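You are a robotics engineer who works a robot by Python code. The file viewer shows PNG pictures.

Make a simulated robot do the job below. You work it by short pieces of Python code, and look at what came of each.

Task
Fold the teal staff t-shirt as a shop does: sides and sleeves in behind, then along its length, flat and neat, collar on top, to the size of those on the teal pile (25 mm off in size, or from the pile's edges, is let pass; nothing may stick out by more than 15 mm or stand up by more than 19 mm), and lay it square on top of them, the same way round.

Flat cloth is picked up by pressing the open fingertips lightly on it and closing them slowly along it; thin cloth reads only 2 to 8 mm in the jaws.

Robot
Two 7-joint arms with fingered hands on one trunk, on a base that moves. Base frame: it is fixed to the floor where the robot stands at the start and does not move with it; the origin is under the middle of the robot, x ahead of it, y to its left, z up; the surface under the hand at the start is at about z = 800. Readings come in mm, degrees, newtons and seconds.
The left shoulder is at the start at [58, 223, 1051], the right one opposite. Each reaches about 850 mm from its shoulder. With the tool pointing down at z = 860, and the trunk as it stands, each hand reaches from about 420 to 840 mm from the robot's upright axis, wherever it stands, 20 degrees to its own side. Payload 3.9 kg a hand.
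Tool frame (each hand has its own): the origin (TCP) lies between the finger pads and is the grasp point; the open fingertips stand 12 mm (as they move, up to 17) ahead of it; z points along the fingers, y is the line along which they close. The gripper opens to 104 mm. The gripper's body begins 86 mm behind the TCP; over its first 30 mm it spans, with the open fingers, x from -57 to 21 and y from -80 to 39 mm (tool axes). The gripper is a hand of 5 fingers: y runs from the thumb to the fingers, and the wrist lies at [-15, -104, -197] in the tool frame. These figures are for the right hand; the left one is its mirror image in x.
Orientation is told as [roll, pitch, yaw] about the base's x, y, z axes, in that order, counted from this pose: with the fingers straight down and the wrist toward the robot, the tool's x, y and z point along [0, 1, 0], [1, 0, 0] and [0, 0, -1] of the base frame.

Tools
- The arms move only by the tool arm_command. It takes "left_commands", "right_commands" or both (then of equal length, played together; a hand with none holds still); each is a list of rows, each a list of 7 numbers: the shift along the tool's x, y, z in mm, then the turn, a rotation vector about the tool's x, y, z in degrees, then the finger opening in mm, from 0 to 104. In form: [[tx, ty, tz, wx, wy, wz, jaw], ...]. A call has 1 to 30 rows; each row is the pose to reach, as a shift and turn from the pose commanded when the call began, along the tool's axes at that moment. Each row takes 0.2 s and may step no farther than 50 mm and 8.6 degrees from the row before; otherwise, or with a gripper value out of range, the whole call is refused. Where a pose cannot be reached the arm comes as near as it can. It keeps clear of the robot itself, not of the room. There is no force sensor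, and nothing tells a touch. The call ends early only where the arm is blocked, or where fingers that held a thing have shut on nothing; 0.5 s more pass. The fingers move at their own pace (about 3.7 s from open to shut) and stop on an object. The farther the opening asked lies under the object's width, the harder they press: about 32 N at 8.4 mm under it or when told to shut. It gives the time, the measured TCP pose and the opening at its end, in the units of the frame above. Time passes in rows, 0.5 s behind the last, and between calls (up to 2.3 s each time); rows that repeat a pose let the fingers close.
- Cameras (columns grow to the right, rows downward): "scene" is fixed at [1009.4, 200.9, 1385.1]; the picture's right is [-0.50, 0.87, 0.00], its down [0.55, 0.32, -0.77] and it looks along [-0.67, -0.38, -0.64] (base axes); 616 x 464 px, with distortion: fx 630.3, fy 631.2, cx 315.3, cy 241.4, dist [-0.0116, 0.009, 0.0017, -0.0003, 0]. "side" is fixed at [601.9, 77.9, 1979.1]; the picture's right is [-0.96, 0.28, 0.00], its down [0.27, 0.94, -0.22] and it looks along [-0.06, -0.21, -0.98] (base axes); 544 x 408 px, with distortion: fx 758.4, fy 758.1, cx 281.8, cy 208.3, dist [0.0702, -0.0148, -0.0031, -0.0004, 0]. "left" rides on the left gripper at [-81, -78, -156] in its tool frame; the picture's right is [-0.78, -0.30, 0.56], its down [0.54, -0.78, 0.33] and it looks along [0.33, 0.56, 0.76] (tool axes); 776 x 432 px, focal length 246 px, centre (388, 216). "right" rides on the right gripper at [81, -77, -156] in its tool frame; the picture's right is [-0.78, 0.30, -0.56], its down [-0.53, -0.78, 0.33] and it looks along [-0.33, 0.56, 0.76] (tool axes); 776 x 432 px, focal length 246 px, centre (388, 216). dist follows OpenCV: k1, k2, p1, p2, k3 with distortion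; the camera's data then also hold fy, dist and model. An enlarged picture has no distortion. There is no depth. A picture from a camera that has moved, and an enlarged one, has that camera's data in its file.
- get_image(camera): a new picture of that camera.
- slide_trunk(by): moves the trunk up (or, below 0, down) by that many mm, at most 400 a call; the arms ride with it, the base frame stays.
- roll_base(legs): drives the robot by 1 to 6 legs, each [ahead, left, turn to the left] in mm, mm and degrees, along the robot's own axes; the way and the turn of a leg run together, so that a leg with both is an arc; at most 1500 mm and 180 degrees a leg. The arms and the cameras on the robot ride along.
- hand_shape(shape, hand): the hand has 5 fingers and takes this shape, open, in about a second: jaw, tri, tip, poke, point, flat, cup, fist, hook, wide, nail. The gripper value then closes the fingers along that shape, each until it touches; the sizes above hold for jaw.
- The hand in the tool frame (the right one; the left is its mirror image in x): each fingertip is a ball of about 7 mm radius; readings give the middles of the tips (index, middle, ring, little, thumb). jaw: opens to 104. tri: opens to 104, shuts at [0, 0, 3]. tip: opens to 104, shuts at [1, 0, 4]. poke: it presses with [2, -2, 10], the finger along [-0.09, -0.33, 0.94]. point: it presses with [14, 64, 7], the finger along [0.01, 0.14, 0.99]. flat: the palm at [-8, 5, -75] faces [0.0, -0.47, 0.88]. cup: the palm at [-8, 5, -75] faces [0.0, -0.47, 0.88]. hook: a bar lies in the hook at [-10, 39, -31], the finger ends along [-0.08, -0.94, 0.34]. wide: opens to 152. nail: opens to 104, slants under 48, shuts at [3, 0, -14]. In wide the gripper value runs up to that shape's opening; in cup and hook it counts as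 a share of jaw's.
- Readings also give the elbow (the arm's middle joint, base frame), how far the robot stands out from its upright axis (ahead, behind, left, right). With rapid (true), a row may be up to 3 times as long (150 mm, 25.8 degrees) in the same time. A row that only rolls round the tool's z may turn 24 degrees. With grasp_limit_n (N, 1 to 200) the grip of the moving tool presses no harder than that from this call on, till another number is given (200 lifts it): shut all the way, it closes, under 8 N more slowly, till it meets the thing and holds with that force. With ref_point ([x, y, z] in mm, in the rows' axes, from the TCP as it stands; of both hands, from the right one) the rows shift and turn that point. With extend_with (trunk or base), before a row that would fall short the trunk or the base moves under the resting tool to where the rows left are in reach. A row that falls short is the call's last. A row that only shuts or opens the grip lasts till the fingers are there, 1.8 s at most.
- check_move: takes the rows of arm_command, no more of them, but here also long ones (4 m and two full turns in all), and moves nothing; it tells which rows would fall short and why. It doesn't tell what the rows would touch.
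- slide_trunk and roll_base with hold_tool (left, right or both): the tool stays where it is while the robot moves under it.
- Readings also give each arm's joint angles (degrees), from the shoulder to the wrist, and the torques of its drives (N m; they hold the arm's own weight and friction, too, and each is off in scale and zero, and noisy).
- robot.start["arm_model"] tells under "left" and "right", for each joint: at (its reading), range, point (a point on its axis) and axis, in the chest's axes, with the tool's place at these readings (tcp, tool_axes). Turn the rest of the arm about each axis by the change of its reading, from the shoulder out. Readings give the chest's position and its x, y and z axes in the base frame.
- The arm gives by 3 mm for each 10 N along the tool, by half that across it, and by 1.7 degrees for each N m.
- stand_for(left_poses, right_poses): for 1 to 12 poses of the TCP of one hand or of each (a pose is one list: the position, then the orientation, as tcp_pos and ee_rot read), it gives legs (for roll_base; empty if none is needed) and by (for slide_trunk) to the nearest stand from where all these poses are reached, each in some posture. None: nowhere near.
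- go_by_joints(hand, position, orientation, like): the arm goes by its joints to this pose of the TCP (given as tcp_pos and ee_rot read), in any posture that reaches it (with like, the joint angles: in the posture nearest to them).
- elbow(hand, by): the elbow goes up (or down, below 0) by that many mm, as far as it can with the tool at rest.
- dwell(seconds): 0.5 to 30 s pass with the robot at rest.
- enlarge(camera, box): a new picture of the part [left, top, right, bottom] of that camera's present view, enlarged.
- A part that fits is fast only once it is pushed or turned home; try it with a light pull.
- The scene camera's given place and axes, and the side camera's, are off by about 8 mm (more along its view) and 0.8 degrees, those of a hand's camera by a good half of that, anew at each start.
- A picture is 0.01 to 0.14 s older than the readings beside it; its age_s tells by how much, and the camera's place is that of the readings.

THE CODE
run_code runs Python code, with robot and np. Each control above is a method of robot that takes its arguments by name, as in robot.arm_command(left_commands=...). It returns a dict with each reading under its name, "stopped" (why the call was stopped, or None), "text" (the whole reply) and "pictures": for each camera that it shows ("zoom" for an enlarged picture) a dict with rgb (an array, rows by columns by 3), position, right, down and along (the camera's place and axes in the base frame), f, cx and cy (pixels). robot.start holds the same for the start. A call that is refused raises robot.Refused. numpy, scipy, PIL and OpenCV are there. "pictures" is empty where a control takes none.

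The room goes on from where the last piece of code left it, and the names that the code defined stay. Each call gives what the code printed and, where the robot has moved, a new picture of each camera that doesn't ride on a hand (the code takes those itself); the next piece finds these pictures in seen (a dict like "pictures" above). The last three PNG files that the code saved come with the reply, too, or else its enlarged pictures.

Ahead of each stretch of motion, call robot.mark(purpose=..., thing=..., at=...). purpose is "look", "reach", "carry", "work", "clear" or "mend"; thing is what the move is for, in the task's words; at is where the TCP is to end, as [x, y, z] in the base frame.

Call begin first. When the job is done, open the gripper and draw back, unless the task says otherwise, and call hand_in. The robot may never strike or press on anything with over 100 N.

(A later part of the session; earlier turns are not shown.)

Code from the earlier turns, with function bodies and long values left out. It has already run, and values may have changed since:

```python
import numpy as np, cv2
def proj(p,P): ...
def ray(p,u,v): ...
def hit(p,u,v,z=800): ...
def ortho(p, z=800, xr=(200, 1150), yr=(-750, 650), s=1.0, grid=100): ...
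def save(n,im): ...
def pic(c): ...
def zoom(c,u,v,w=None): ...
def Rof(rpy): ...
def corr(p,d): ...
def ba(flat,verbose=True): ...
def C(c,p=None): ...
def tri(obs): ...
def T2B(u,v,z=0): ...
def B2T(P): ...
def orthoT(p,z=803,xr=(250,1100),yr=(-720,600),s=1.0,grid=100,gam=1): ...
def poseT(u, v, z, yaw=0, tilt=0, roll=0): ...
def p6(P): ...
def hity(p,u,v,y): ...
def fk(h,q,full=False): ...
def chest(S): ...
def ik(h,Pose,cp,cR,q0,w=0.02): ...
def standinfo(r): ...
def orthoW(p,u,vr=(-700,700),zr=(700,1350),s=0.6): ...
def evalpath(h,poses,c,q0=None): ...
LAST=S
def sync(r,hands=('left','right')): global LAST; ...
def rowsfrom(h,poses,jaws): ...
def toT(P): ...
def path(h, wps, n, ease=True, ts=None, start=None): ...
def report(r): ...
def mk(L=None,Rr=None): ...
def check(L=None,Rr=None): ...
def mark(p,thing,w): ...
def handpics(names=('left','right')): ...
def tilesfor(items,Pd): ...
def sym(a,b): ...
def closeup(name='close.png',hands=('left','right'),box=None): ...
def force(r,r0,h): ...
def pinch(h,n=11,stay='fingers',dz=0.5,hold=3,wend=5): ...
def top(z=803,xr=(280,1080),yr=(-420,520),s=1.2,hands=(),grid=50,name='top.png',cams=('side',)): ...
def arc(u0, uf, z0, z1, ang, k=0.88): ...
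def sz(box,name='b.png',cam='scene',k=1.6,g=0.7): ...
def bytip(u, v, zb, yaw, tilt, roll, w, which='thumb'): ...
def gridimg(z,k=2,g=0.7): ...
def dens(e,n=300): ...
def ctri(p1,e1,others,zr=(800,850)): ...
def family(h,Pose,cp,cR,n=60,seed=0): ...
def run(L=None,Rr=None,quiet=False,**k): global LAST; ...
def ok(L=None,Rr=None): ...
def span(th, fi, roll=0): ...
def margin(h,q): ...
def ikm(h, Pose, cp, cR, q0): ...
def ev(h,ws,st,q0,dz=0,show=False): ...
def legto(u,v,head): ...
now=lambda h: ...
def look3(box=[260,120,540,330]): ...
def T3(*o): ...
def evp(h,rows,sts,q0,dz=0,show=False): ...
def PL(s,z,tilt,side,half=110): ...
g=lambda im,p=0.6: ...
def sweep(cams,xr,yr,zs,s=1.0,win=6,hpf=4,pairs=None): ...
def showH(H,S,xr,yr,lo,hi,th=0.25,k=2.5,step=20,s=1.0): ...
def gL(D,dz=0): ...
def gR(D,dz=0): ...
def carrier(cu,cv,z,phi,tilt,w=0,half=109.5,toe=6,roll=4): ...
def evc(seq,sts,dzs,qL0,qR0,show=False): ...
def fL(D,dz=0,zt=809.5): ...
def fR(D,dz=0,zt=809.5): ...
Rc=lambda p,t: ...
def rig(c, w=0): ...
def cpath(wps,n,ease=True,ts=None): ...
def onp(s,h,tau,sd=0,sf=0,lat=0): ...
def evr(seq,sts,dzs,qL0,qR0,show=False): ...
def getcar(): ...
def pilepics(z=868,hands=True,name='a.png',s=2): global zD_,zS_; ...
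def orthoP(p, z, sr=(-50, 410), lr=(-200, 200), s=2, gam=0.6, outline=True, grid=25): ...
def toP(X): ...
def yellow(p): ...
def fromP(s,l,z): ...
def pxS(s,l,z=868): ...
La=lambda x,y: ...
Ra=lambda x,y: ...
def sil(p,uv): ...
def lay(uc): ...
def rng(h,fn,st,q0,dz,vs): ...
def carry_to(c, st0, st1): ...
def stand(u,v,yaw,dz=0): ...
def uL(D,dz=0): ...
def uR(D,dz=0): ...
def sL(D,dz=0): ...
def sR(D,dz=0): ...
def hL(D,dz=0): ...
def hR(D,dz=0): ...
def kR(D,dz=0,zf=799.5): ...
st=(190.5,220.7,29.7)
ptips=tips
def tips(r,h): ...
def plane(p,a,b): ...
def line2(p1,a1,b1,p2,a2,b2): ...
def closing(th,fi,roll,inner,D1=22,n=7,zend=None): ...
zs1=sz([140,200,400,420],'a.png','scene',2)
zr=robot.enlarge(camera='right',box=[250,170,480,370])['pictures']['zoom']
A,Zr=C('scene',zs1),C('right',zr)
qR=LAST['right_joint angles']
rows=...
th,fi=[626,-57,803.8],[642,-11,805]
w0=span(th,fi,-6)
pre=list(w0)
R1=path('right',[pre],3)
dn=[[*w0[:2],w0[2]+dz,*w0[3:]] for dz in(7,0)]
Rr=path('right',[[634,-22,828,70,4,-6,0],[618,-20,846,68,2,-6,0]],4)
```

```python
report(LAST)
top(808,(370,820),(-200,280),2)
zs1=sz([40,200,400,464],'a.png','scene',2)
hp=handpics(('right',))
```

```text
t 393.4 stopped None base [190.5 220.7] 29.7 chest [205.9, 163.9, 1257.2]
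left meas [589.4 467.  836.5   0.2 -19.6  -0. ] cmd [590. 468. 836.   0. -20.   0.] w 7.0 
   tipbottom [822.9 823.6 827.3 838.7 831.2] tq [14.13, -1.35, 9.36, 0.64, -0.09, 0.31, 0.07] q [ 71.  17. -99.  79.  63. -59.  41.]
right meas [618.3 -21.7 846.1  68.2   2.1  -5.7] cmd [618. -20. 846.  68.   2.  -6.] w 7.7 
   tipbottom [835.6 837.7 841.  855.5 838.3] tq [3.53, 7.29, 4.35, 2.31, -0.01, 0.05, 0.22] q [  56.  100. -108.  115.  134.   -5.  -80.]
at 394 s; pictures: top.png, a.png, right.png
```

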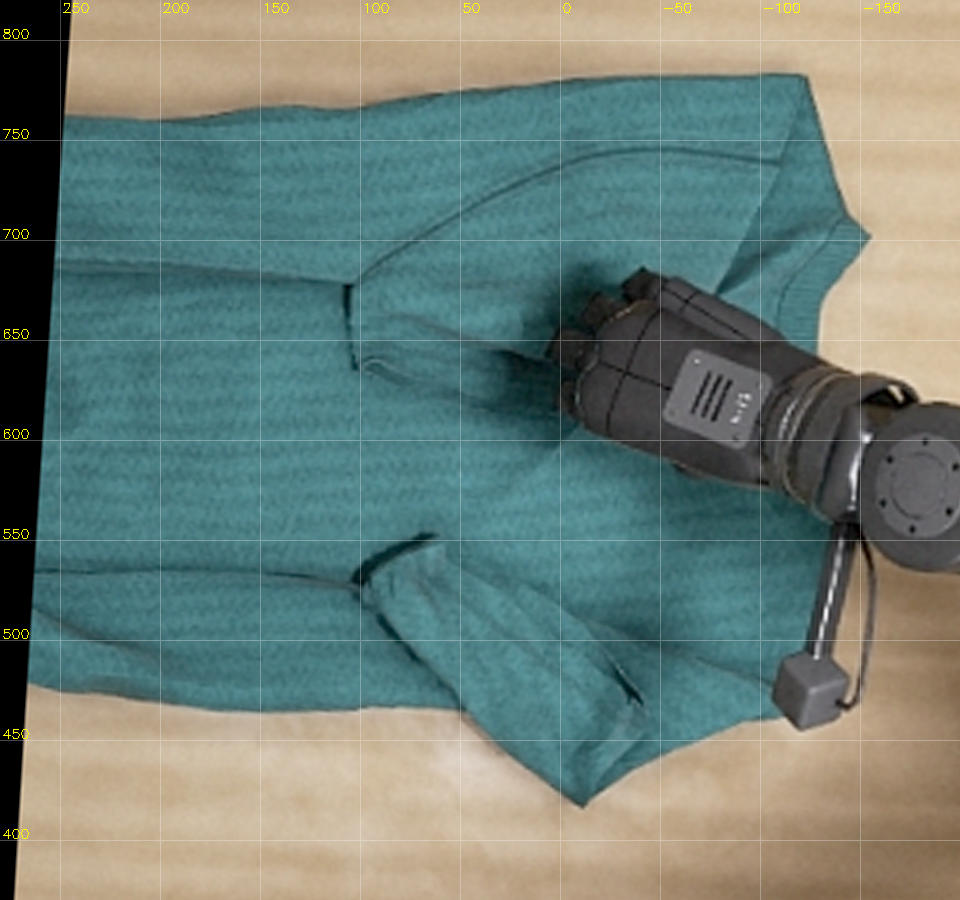

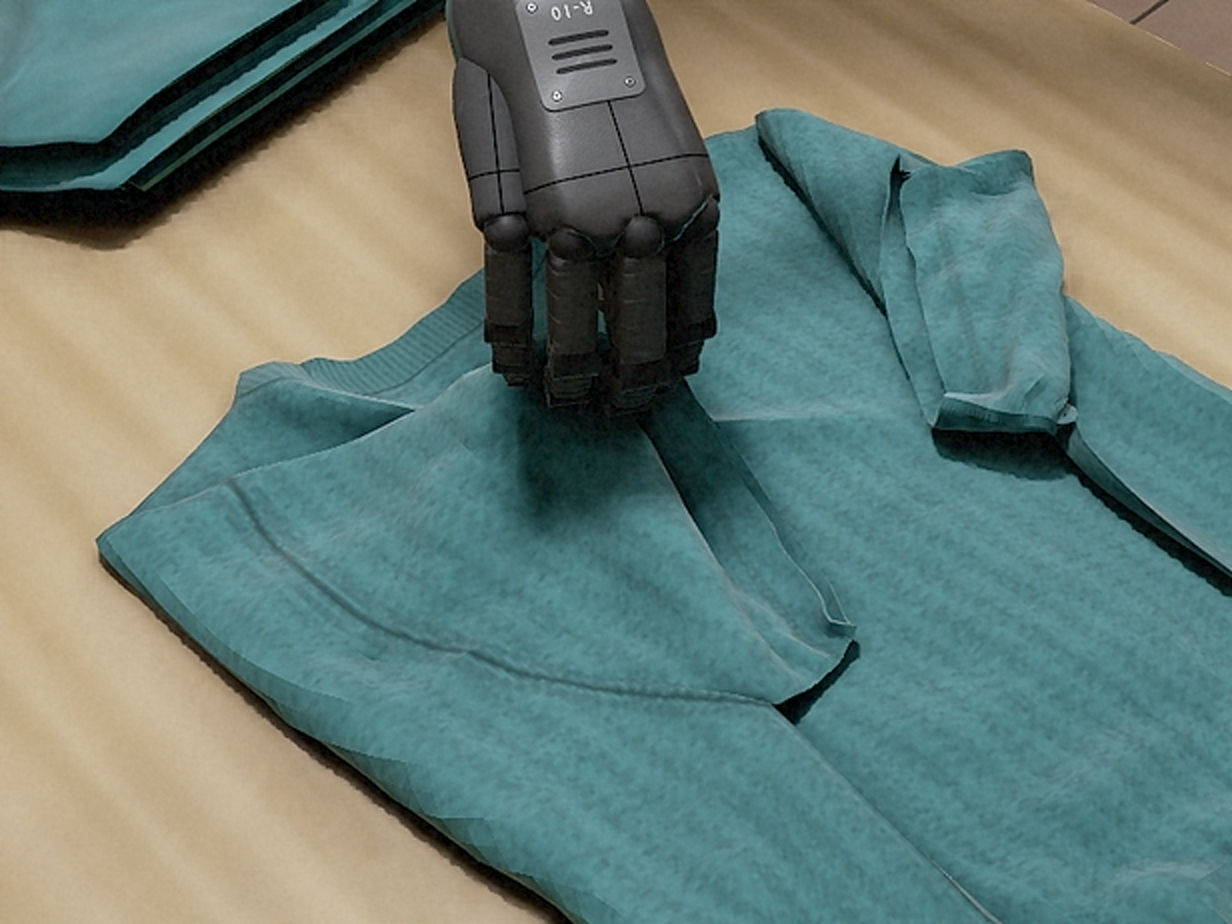

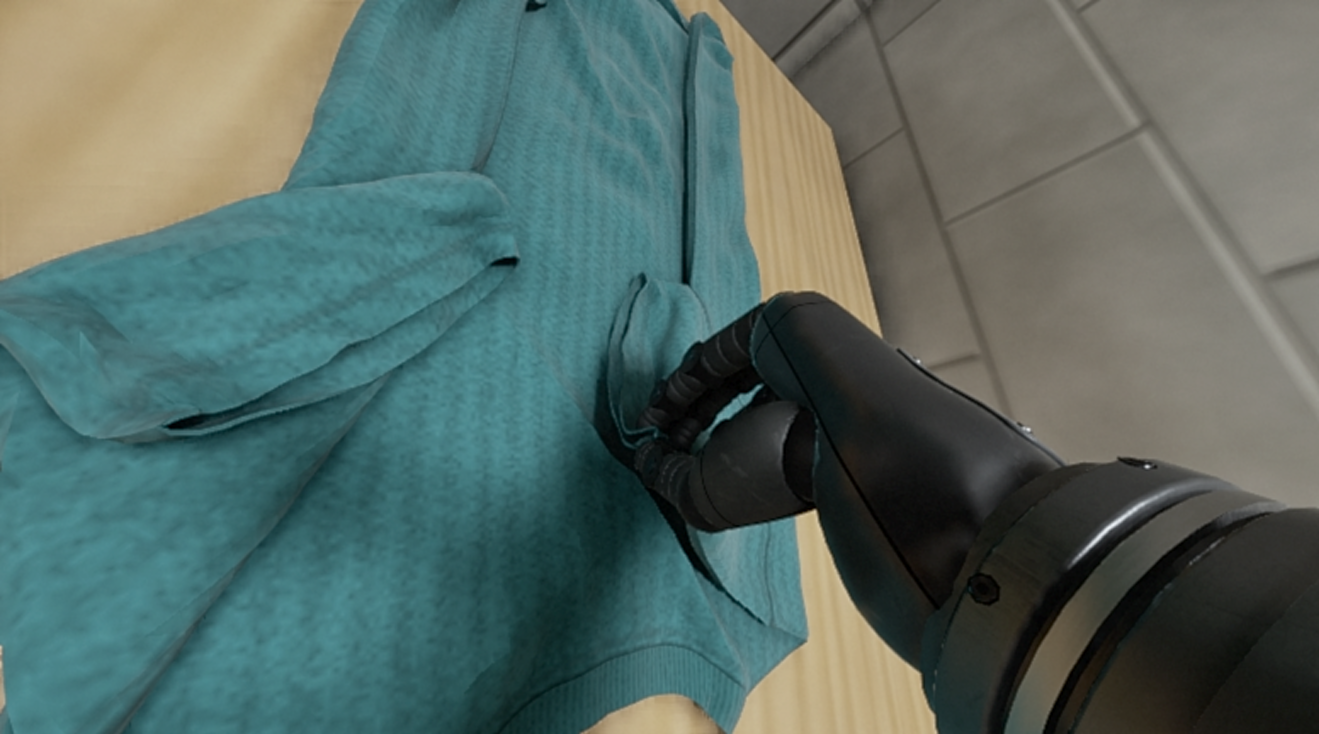

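```python
Rr=path('right',[[600,-4,842,64,0,-6,0],[584,12,830,60,-2,-6,0]],5)
if ok(None,Rr):
    mark('mend','teal staff t-shirt',Rr[-1])
    r=run(None,Rr)
top(808,(370,820),(-200,280),2)
zs1=sz([40,200,400,464],'a.png','scene',2)
hp=handpics(('right',))
```

```text
every row is in reach
t 395.1 stopped None base [190.5 220.7] 29.7 chest [206.0, 164.0, 1257.5]
left meas [589.4 466.8 836.6   0.2 -19.6  -0. ] cmd [590. 468. 836.   0. -20.   0.] w 7.0 
   tipbottom [823.  823.7 827.4 838.8 831.3] tq [14.12, -0.51, 9.43, 0.23, -0.07, 0.41, 0.04] q [ 71.  17. -99.  79.  63. -59.  41.]
right meas [584.1  11.4 830.4  60.3  -1.7  -5.9] cmd [584.  12. 830.  60.  -2.  -6.] w 7.6 
   tipbottom [819.3 821.4 825.  839.4 823. ] tq [4.89, 10.7, 3.17, 2.46, -0.18, 0.05, 0.19] q [-22.  98. -40. 124. 156.  18. -91.]
at 395 s; pictures: scene, side, top.png, a.png, right.png
```

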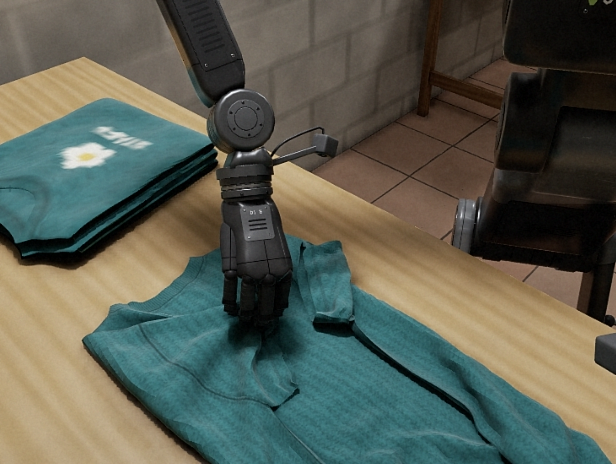

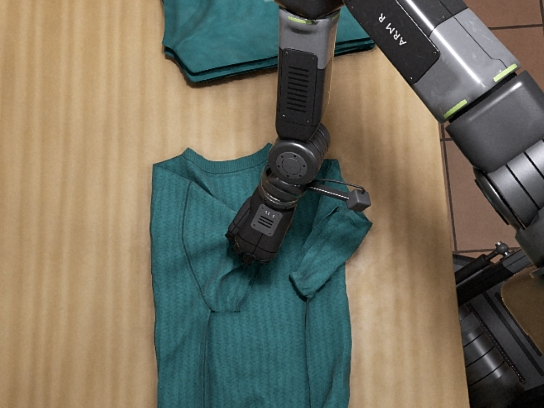

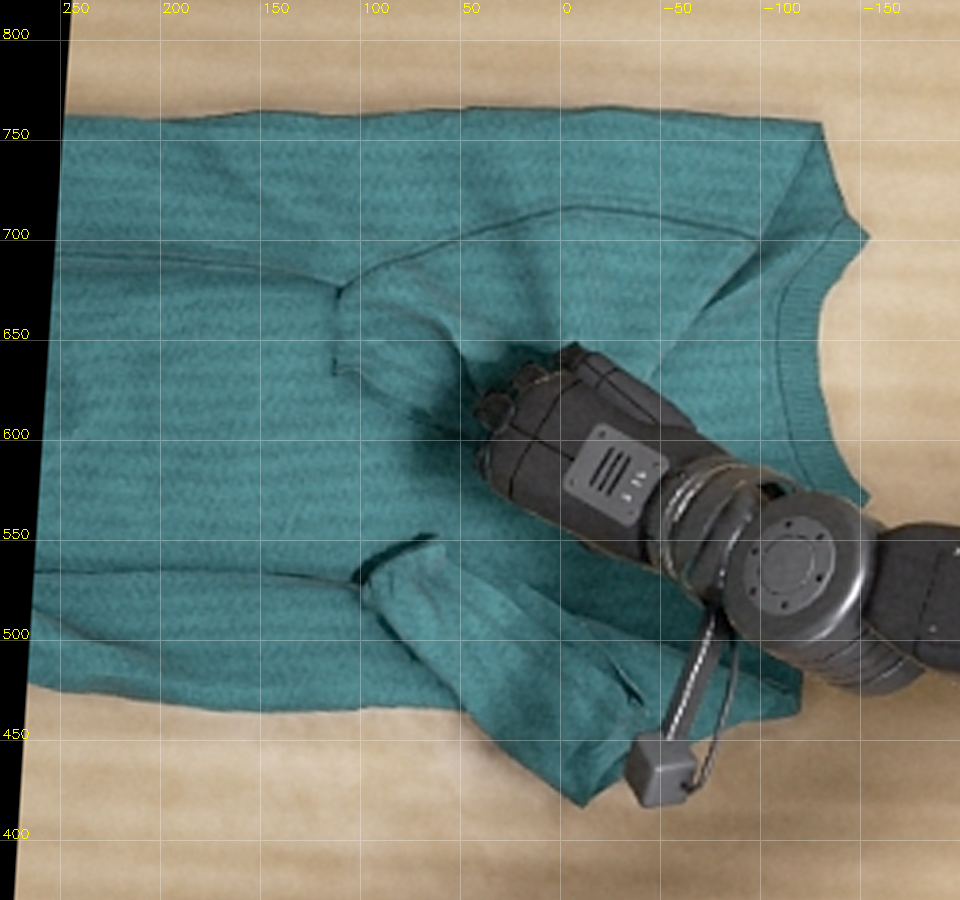

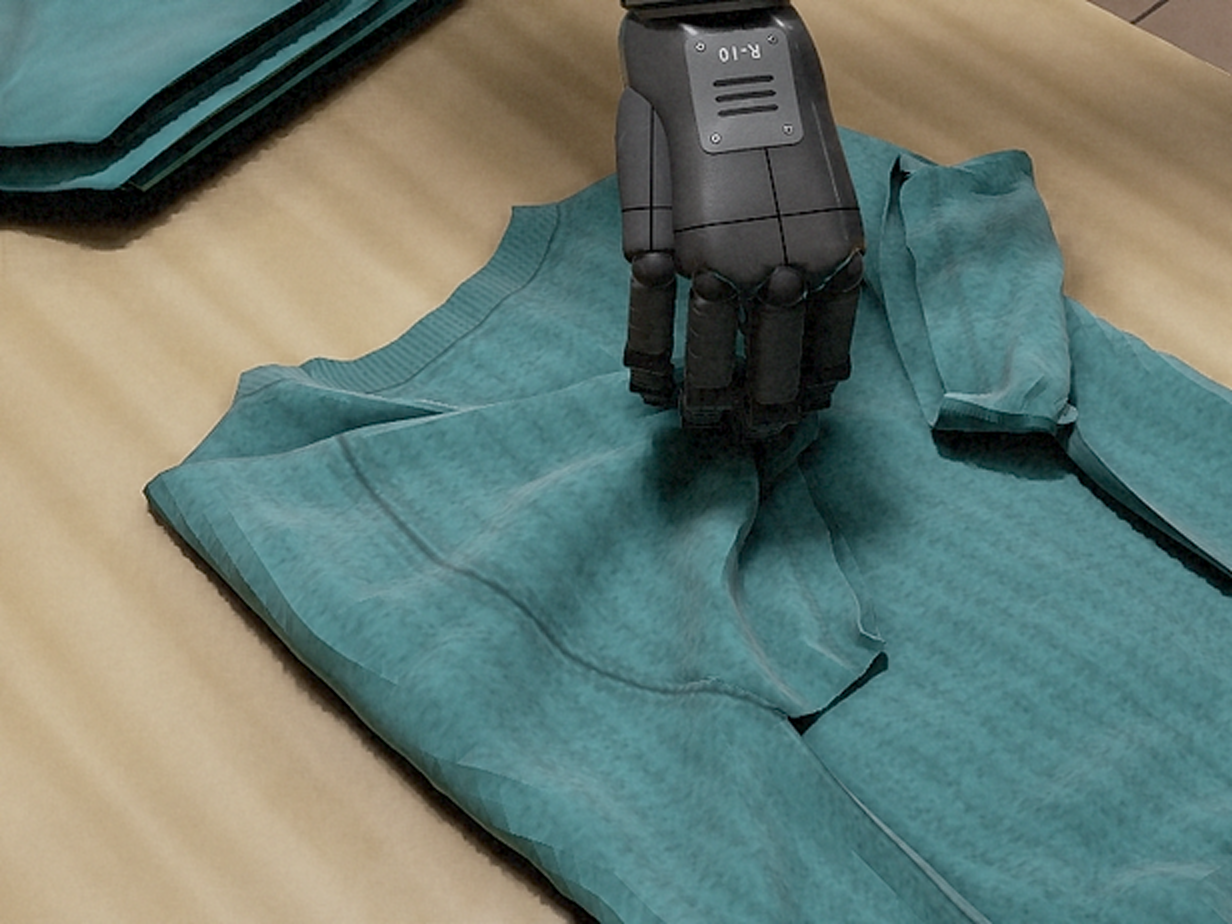

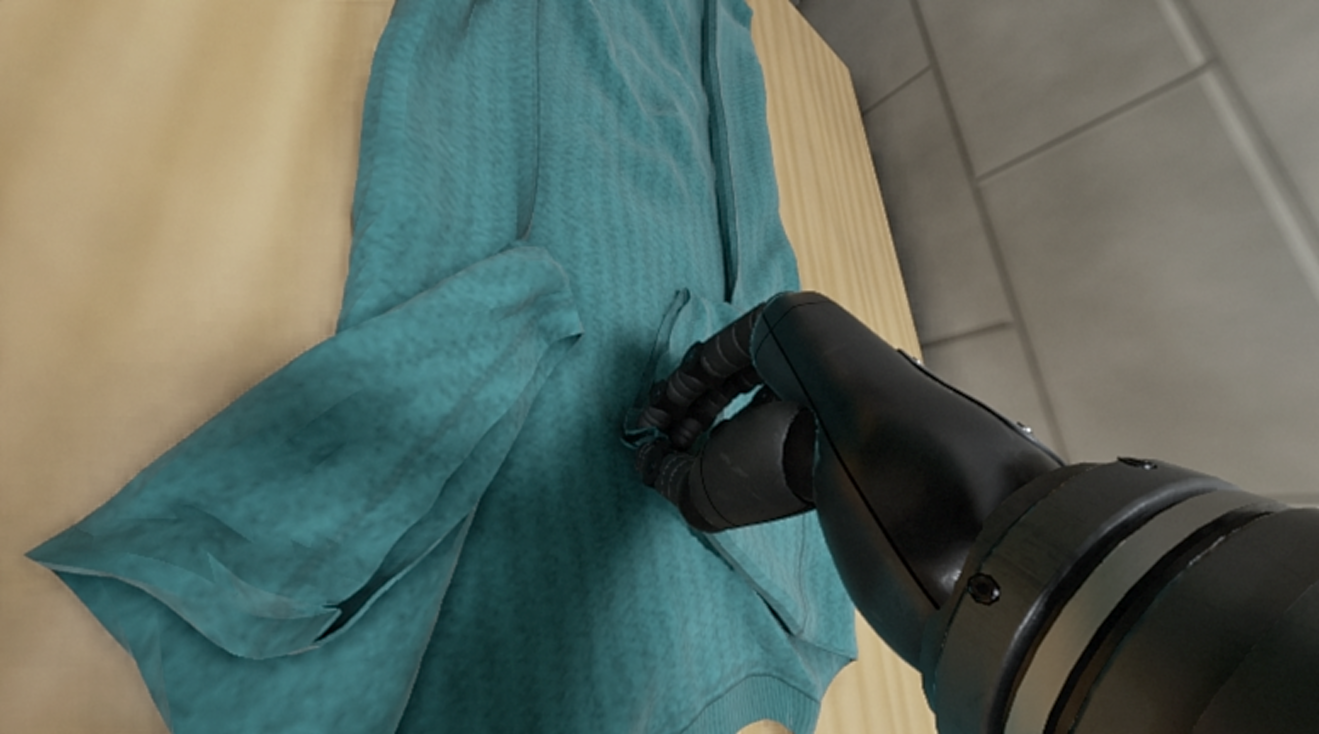

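```python
Rr=np.array([[586,4,828,63,-2,-6,0],[588,-3,824,66,-2,-6,0],[588,-4,823,66,-2,-6,14],[586,-9,823,66,-2,-6,26],[583,-18,826,68,-2,-5,34],[581,-28,836,70,-1,-4,36],[586,-45,852,75,0,-2,32],[600,-68,858,81,0,0,24],[618,-88,852,87,0,2,18],[628,-96,842,92,0,3,14]],float)
if ok(None,Rr):
    mark('mend','teal staff t-shirt',Rr[-1])
    r=run(None,Rr)
top(808,(370,820),(-200,280),2)
zs1=sz([40,200,400,464],'a.png','scene',2)
hp=handpics(('right',))
```

```text
every row is in reach
t 397.9 stopped None base [190.6 220.8] 29.7 chest [206.5, 163.7, 1257.0]
left meas [589.8 467.  836.5   0.2 -19.6  -0. ] cmd [590. 468. 836.   0. -20.   0.] w 7.0 
   tipbottom [822.9 823.6 827.3 838.7 831.2] tq [13.9, 0.36, 9.36, 0.63, -0.06, 0.41, 0.02] q [ 71.  17. -99.  79.  63. -59.  41.]
right meas [628.2 -96.7 842.   92.3   0.1   3. ] cmd [628. -96. 842.  92.  -0.   3.] w 18.0 
   tipbottom [831.1 830.9 832.8 844.2 833. ] tq [7.61, 10.34, 1.49, -0.47, 0.34, 0.52, 0.17] q [-46. 111. -27.  91.  18.  42.  35.]
at 398 s; pictures: scene, side, top.png, a.png, right.png
```

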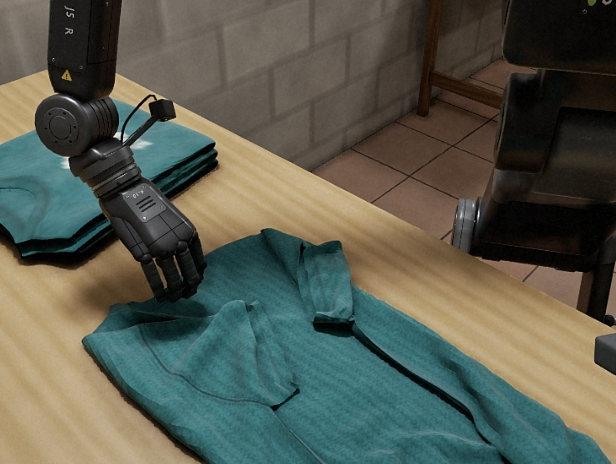

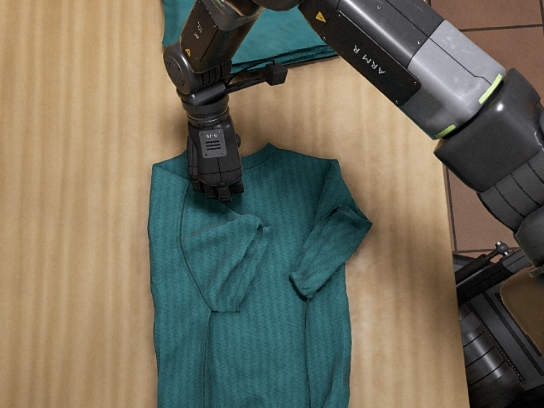

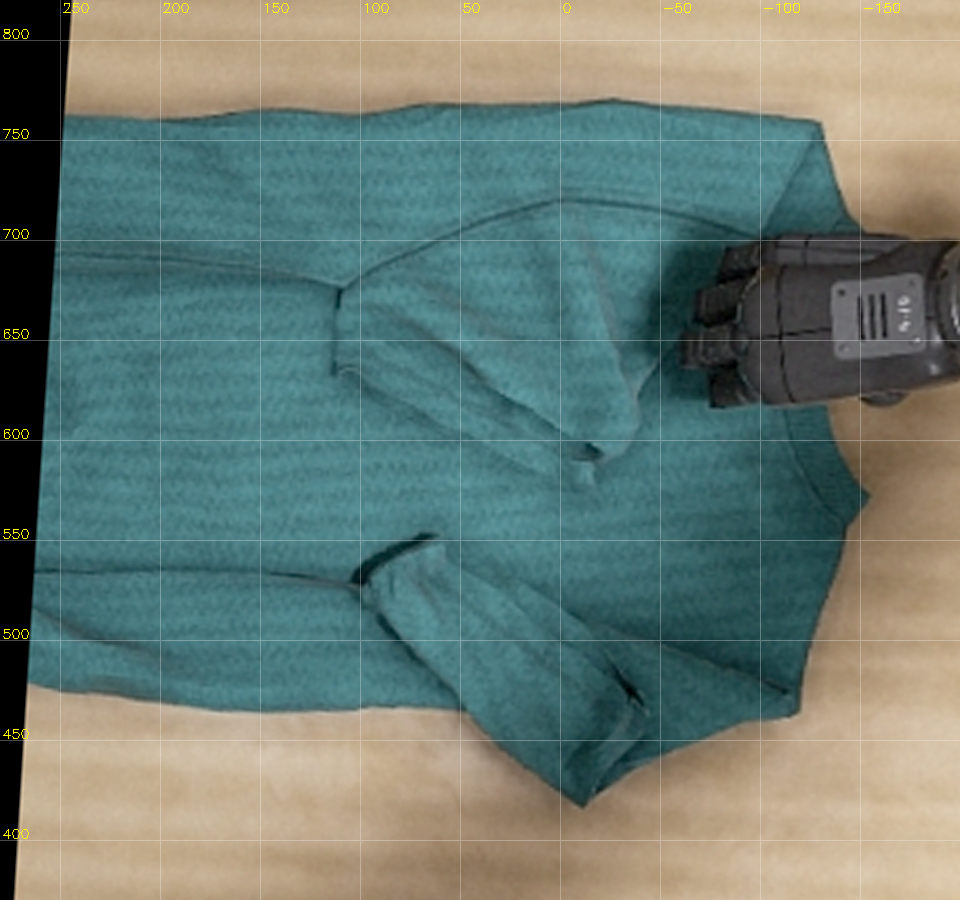

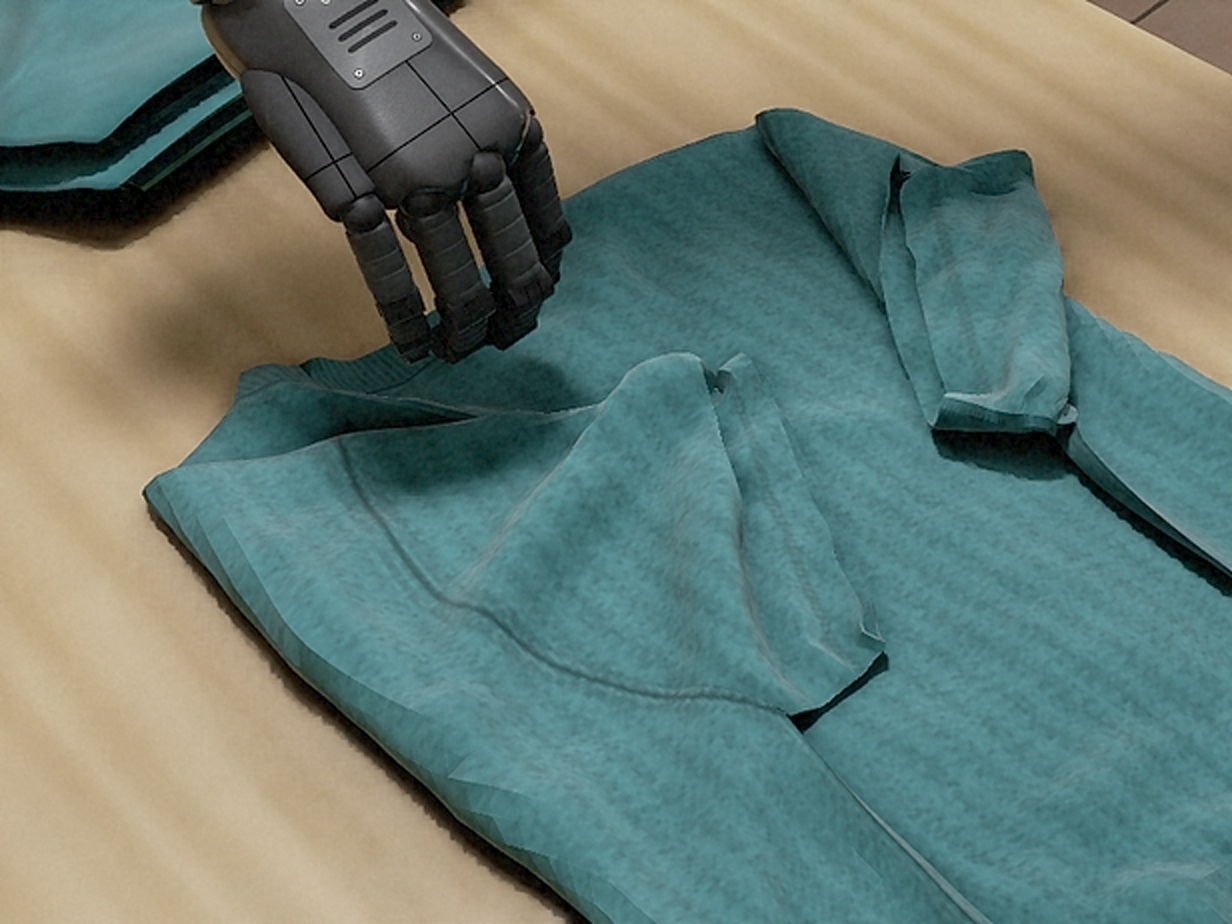

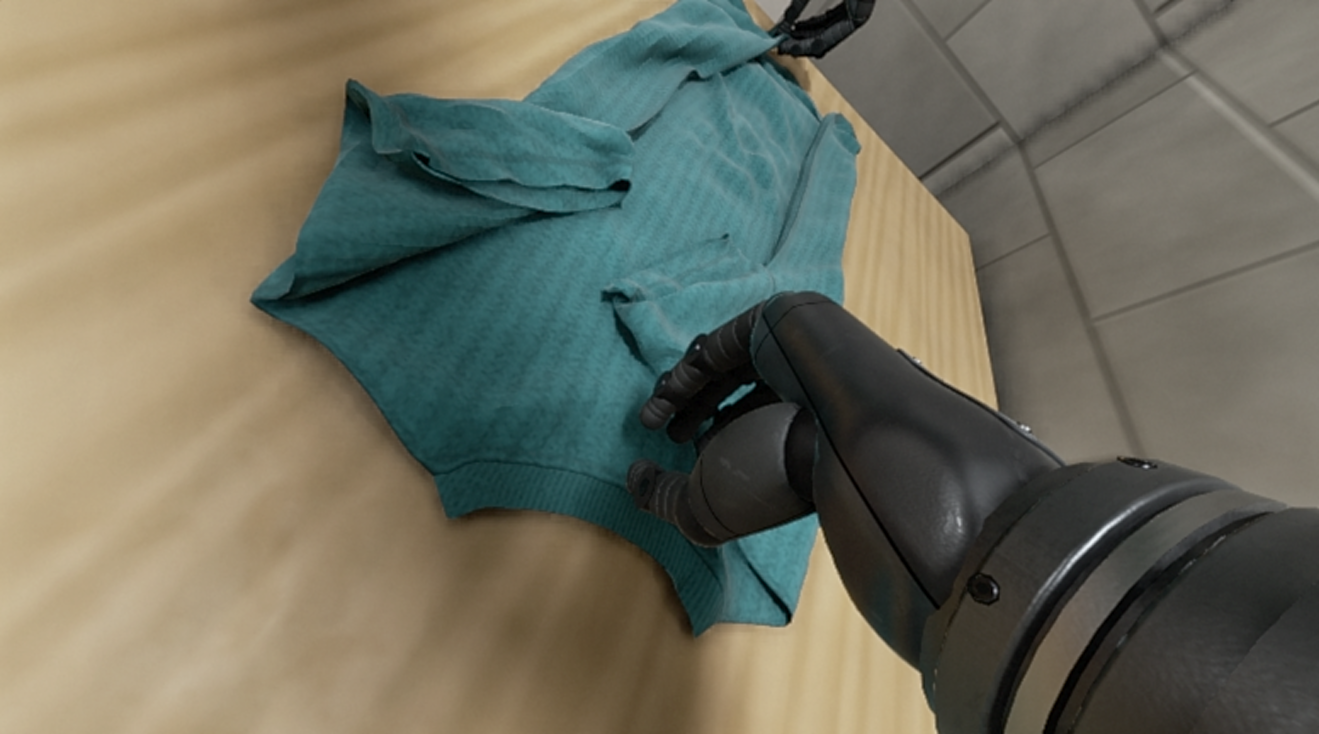

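```python
w=[630,-92,813,92,0,3,16]
print(ptips('right',w))
Rr=np.array([[629,-94,824,92,0,3,16],[630,-92,815,92,0,3,16],w,[629,-97,813,92,0,3,16],[627,-104,813,92,0,3,16],[626,-111,813,92,0,3,16],[625,-114,813,92,0,3,16],[625,-114,822,92,0,3,16],[622,-105,845,90,0,2,16],[610,-90,870,88,0,0,16]],float)
if ok(None,Rr):
    mark('mend','teal staff t-shirt',Rr[6])
    r=run(None,Rr)
top(808,(370,820),(-200,280),2)
zs1=sz([40,200,400,464],'a.png','scene',2)
zr=robot.enlarge(camera='right',box=[150,60,520,300])['pictures']['zoom']
save('b.png',cv2.resize(g(zr['rgb'],0.7),None,fx=1.8,fy=1.8,interpolation=cv2.INTER_CUBIC))
```

```text
[[ 623.3  -77.2  802.5]
 [ 640.2  -76.6  801.4]
 [ 656.5  -75.1  804.6]
 [ 672.2  -73.3  816.9]
 [ 630.4 -108.   803.2]]
every row is in reach
t 400.4 stopped None base [190.5 220.8] 29.7 chest [205.7, 164.4, 1257.8]
left meas [589.2 467.2 836.5   0.2 -19.6  -0. ] cmd [590. 468. 836.   0. -20.   0.] w 7.0 
   tipbottom [822.9 823.6 827.3 838.7 831.2] tq [14.03, -1.08, 9.5, 0.41, -0.15, 0.25, 0.09] q [ 71.  17. -99.  78.  63. -59.  41.]
right meas [609.9 -91.2 870.6  88.    0.1  -0.1] cmd [610. -90. 870.  88.  -0.   0.] w 17.8 
   tipbottom [860.4 859.7 864.3 875.7 860.9] tq [5.69, 12.4, 1.99, -0.43, 0.16, 0.62, 0.23] q [-25. 112. -46. 101.  20.  36.  32.]
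at 401 s; pictures: scene, side, top.png, a.png, b.png
```

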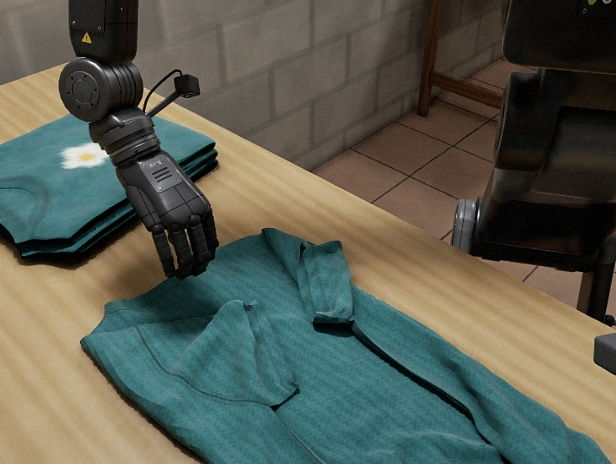

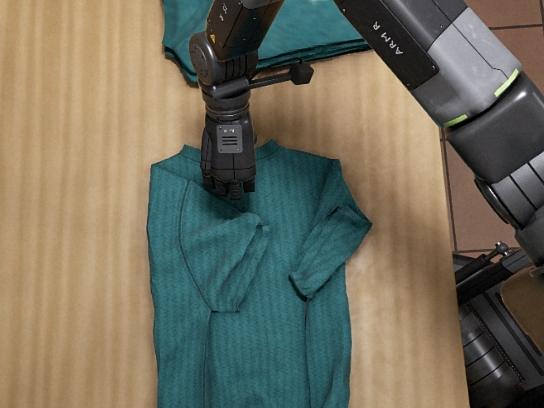

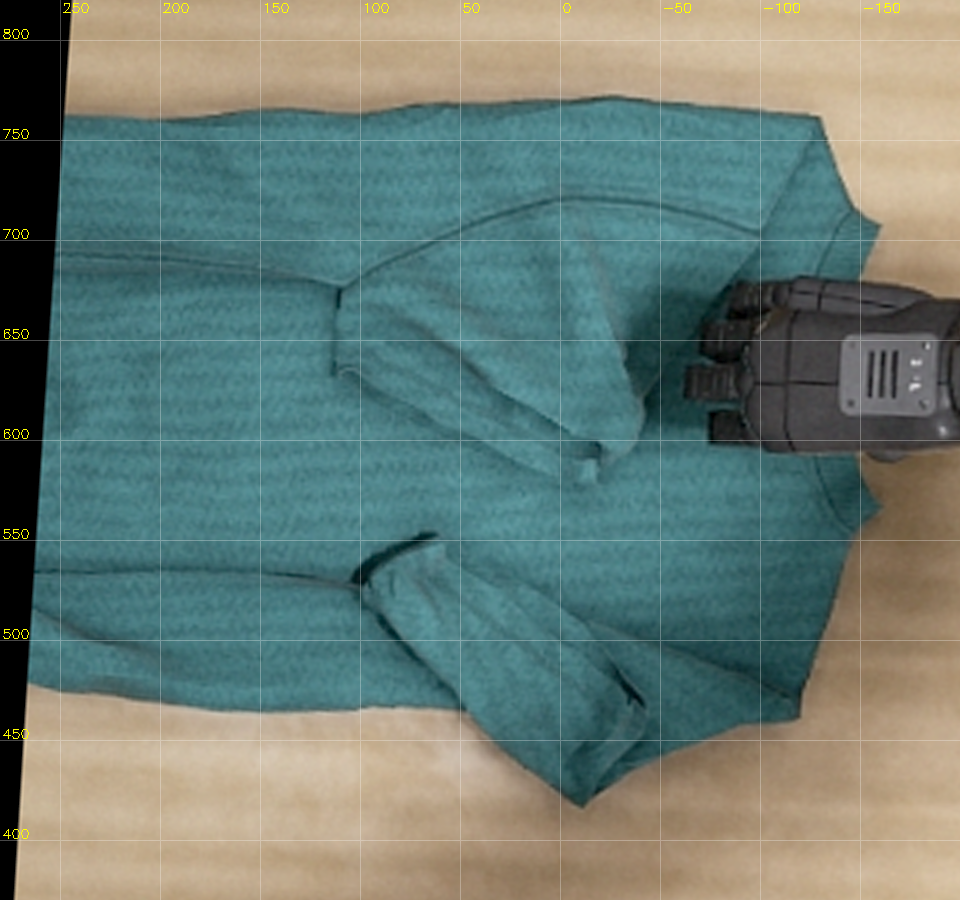

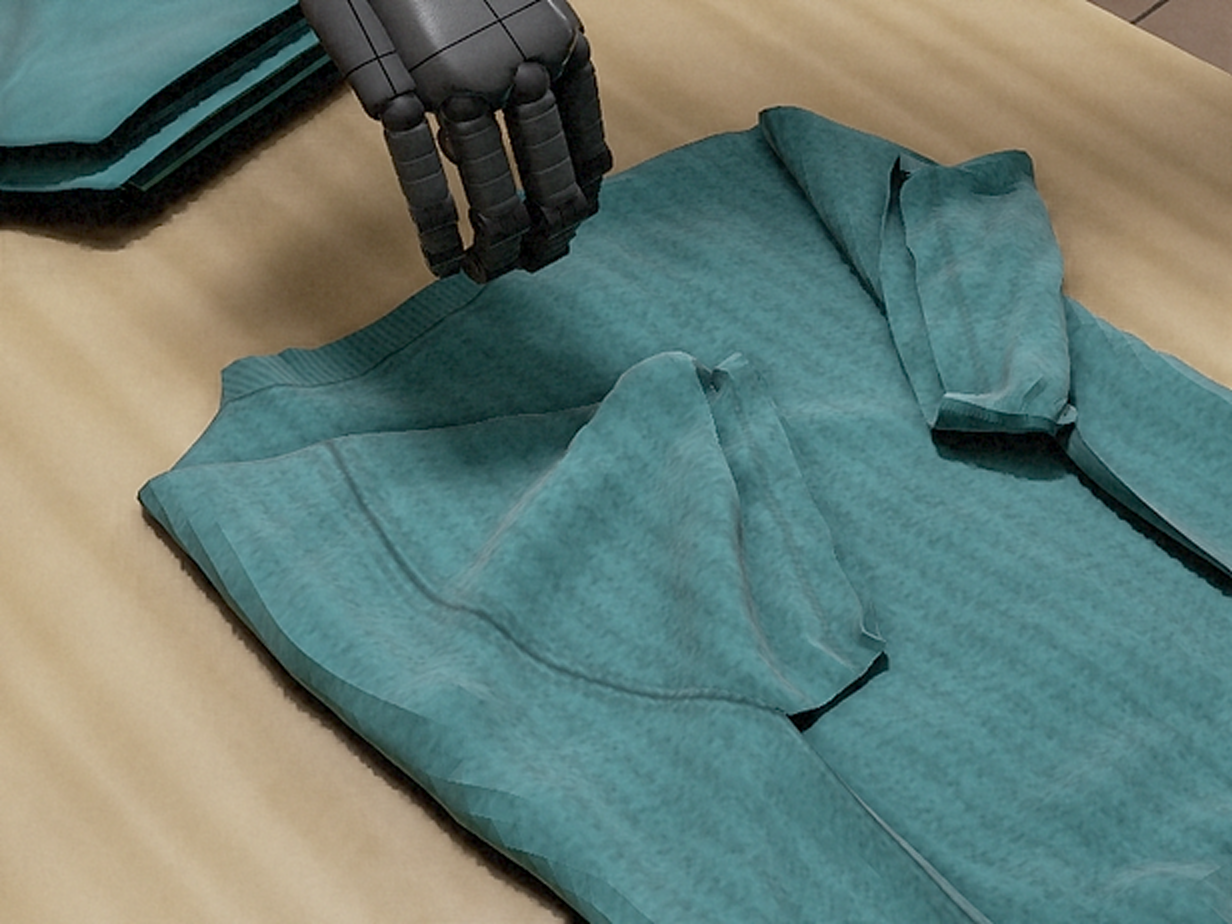

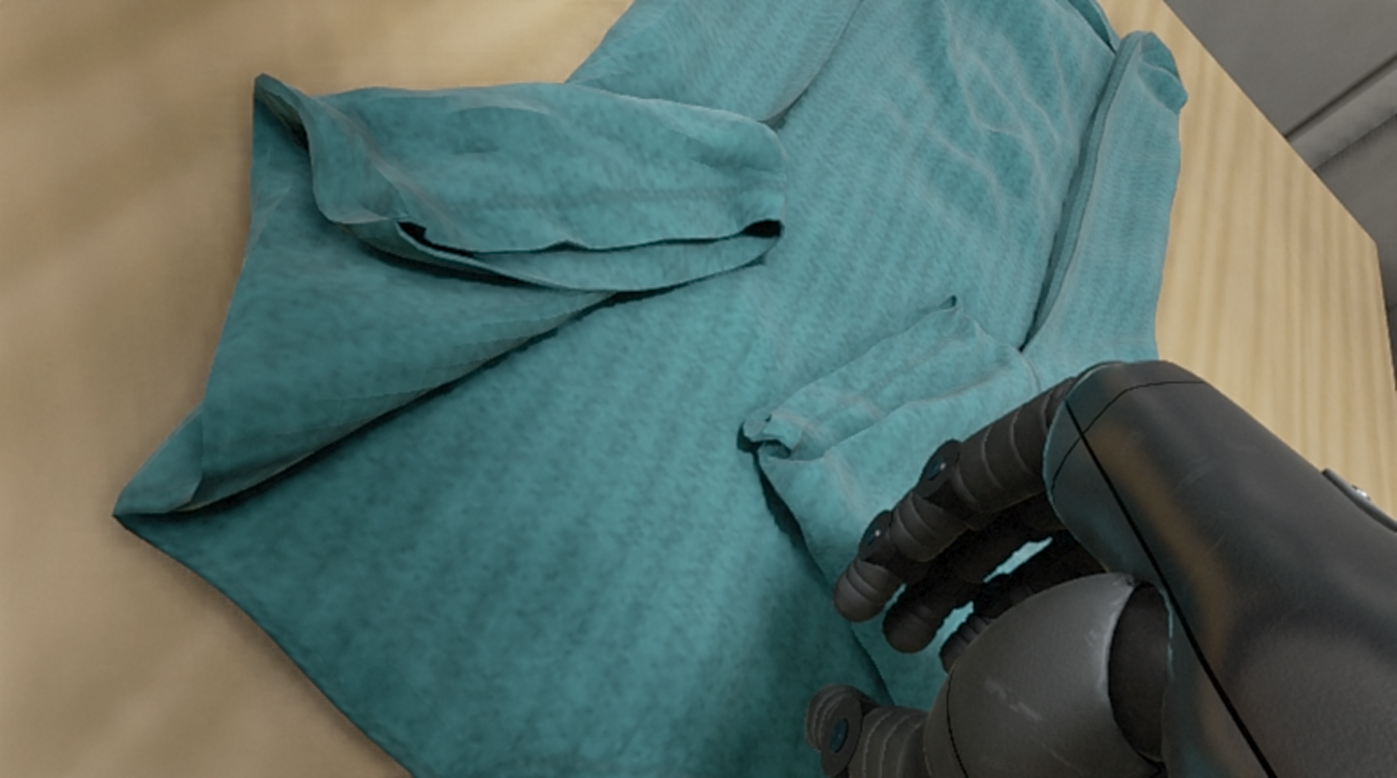

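```python
w=span([590,-4,805.6],[601,23,806.2],-7);print(np.round(w,1));print(ptips('right',w))
def off(w,du=0,dv=0,dz=0,jaw=None):
    w=list(w);w[0]+=du;w[1]+=dv;w[2]+=dz
    if jaw is not None: w[6]=jaw
    return w
R1=path('right',[[600,-30,862,76,0,-4,15],off(w,dz=22)],5)
R2=np.array([off(w,dz=7),w,off(w,-5,2),off(w,-11,5),off(w,-17,8),off(w,-21,10),off(w,-22,10,8),off(w,-28,6,30),off(w,-45,0,52)])
Rr=np.vstack([R1,R2])
if ok(None,Rr):
    mark('mend','teal staff t-shirt',R2[5])
    r=run(None,Rr)
top(808,(370,820),(-200,280),2)
zs1=sz([40,200,400,464],'a.png','scene',2)
zr=robot.enlarge(camera='right',box=[100,100,520,360])['pictures']['zoom']
save('b.png',cv2.resize(g(zr['rgb'],0.7),None,fx=1.8,fy=1.8,interpolation=cv2.INTER_CUBIC))
```

```text
[595.1   9.5 816.2  67.8   2.6  -7.   14.2]
[[595.4  24.8 805.3]
 [611.   18.4 807.2]
 [625.7  13.2 813.2]
 [638.3   8.8 827.9]
 [589.8  -4.5 805.7]]
every row is in reach
t 404.9 stopped None base [190.5 220.7] 29.7 chest [206.0, 163.8, 1257.4]
left meas [589.5 466.8 836.4   0.2 -19.6  -0. ] cmd [590. 468. 836.   0. -20.   0.] w 7.0 
   tipbottom [822.8 823.5 827.2 838.6 831.1] tq [13.96, -0.9, 9.37, 1.01, -0.1, 0.34, 0.06] q [ 71.  17. -99.  78.  63. -59.  41.]
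right meas [550.6   8.8 868.9  68.1   2.6  -6.8] cmd [550.1   9.5 868.2  67.8   2.6  -7. ] w 12.4 
   tipbottom [856.8 859.7 866.4 879.9 858.5] tq [1.57, 5.35, 3.65, 3.03, -0.06, 0.4, 0.28] q [  60.  105. -116.  131.    3.   -8.   46.]
at 405 s; pictures: scene, side, top.png, a.png, b.png
```

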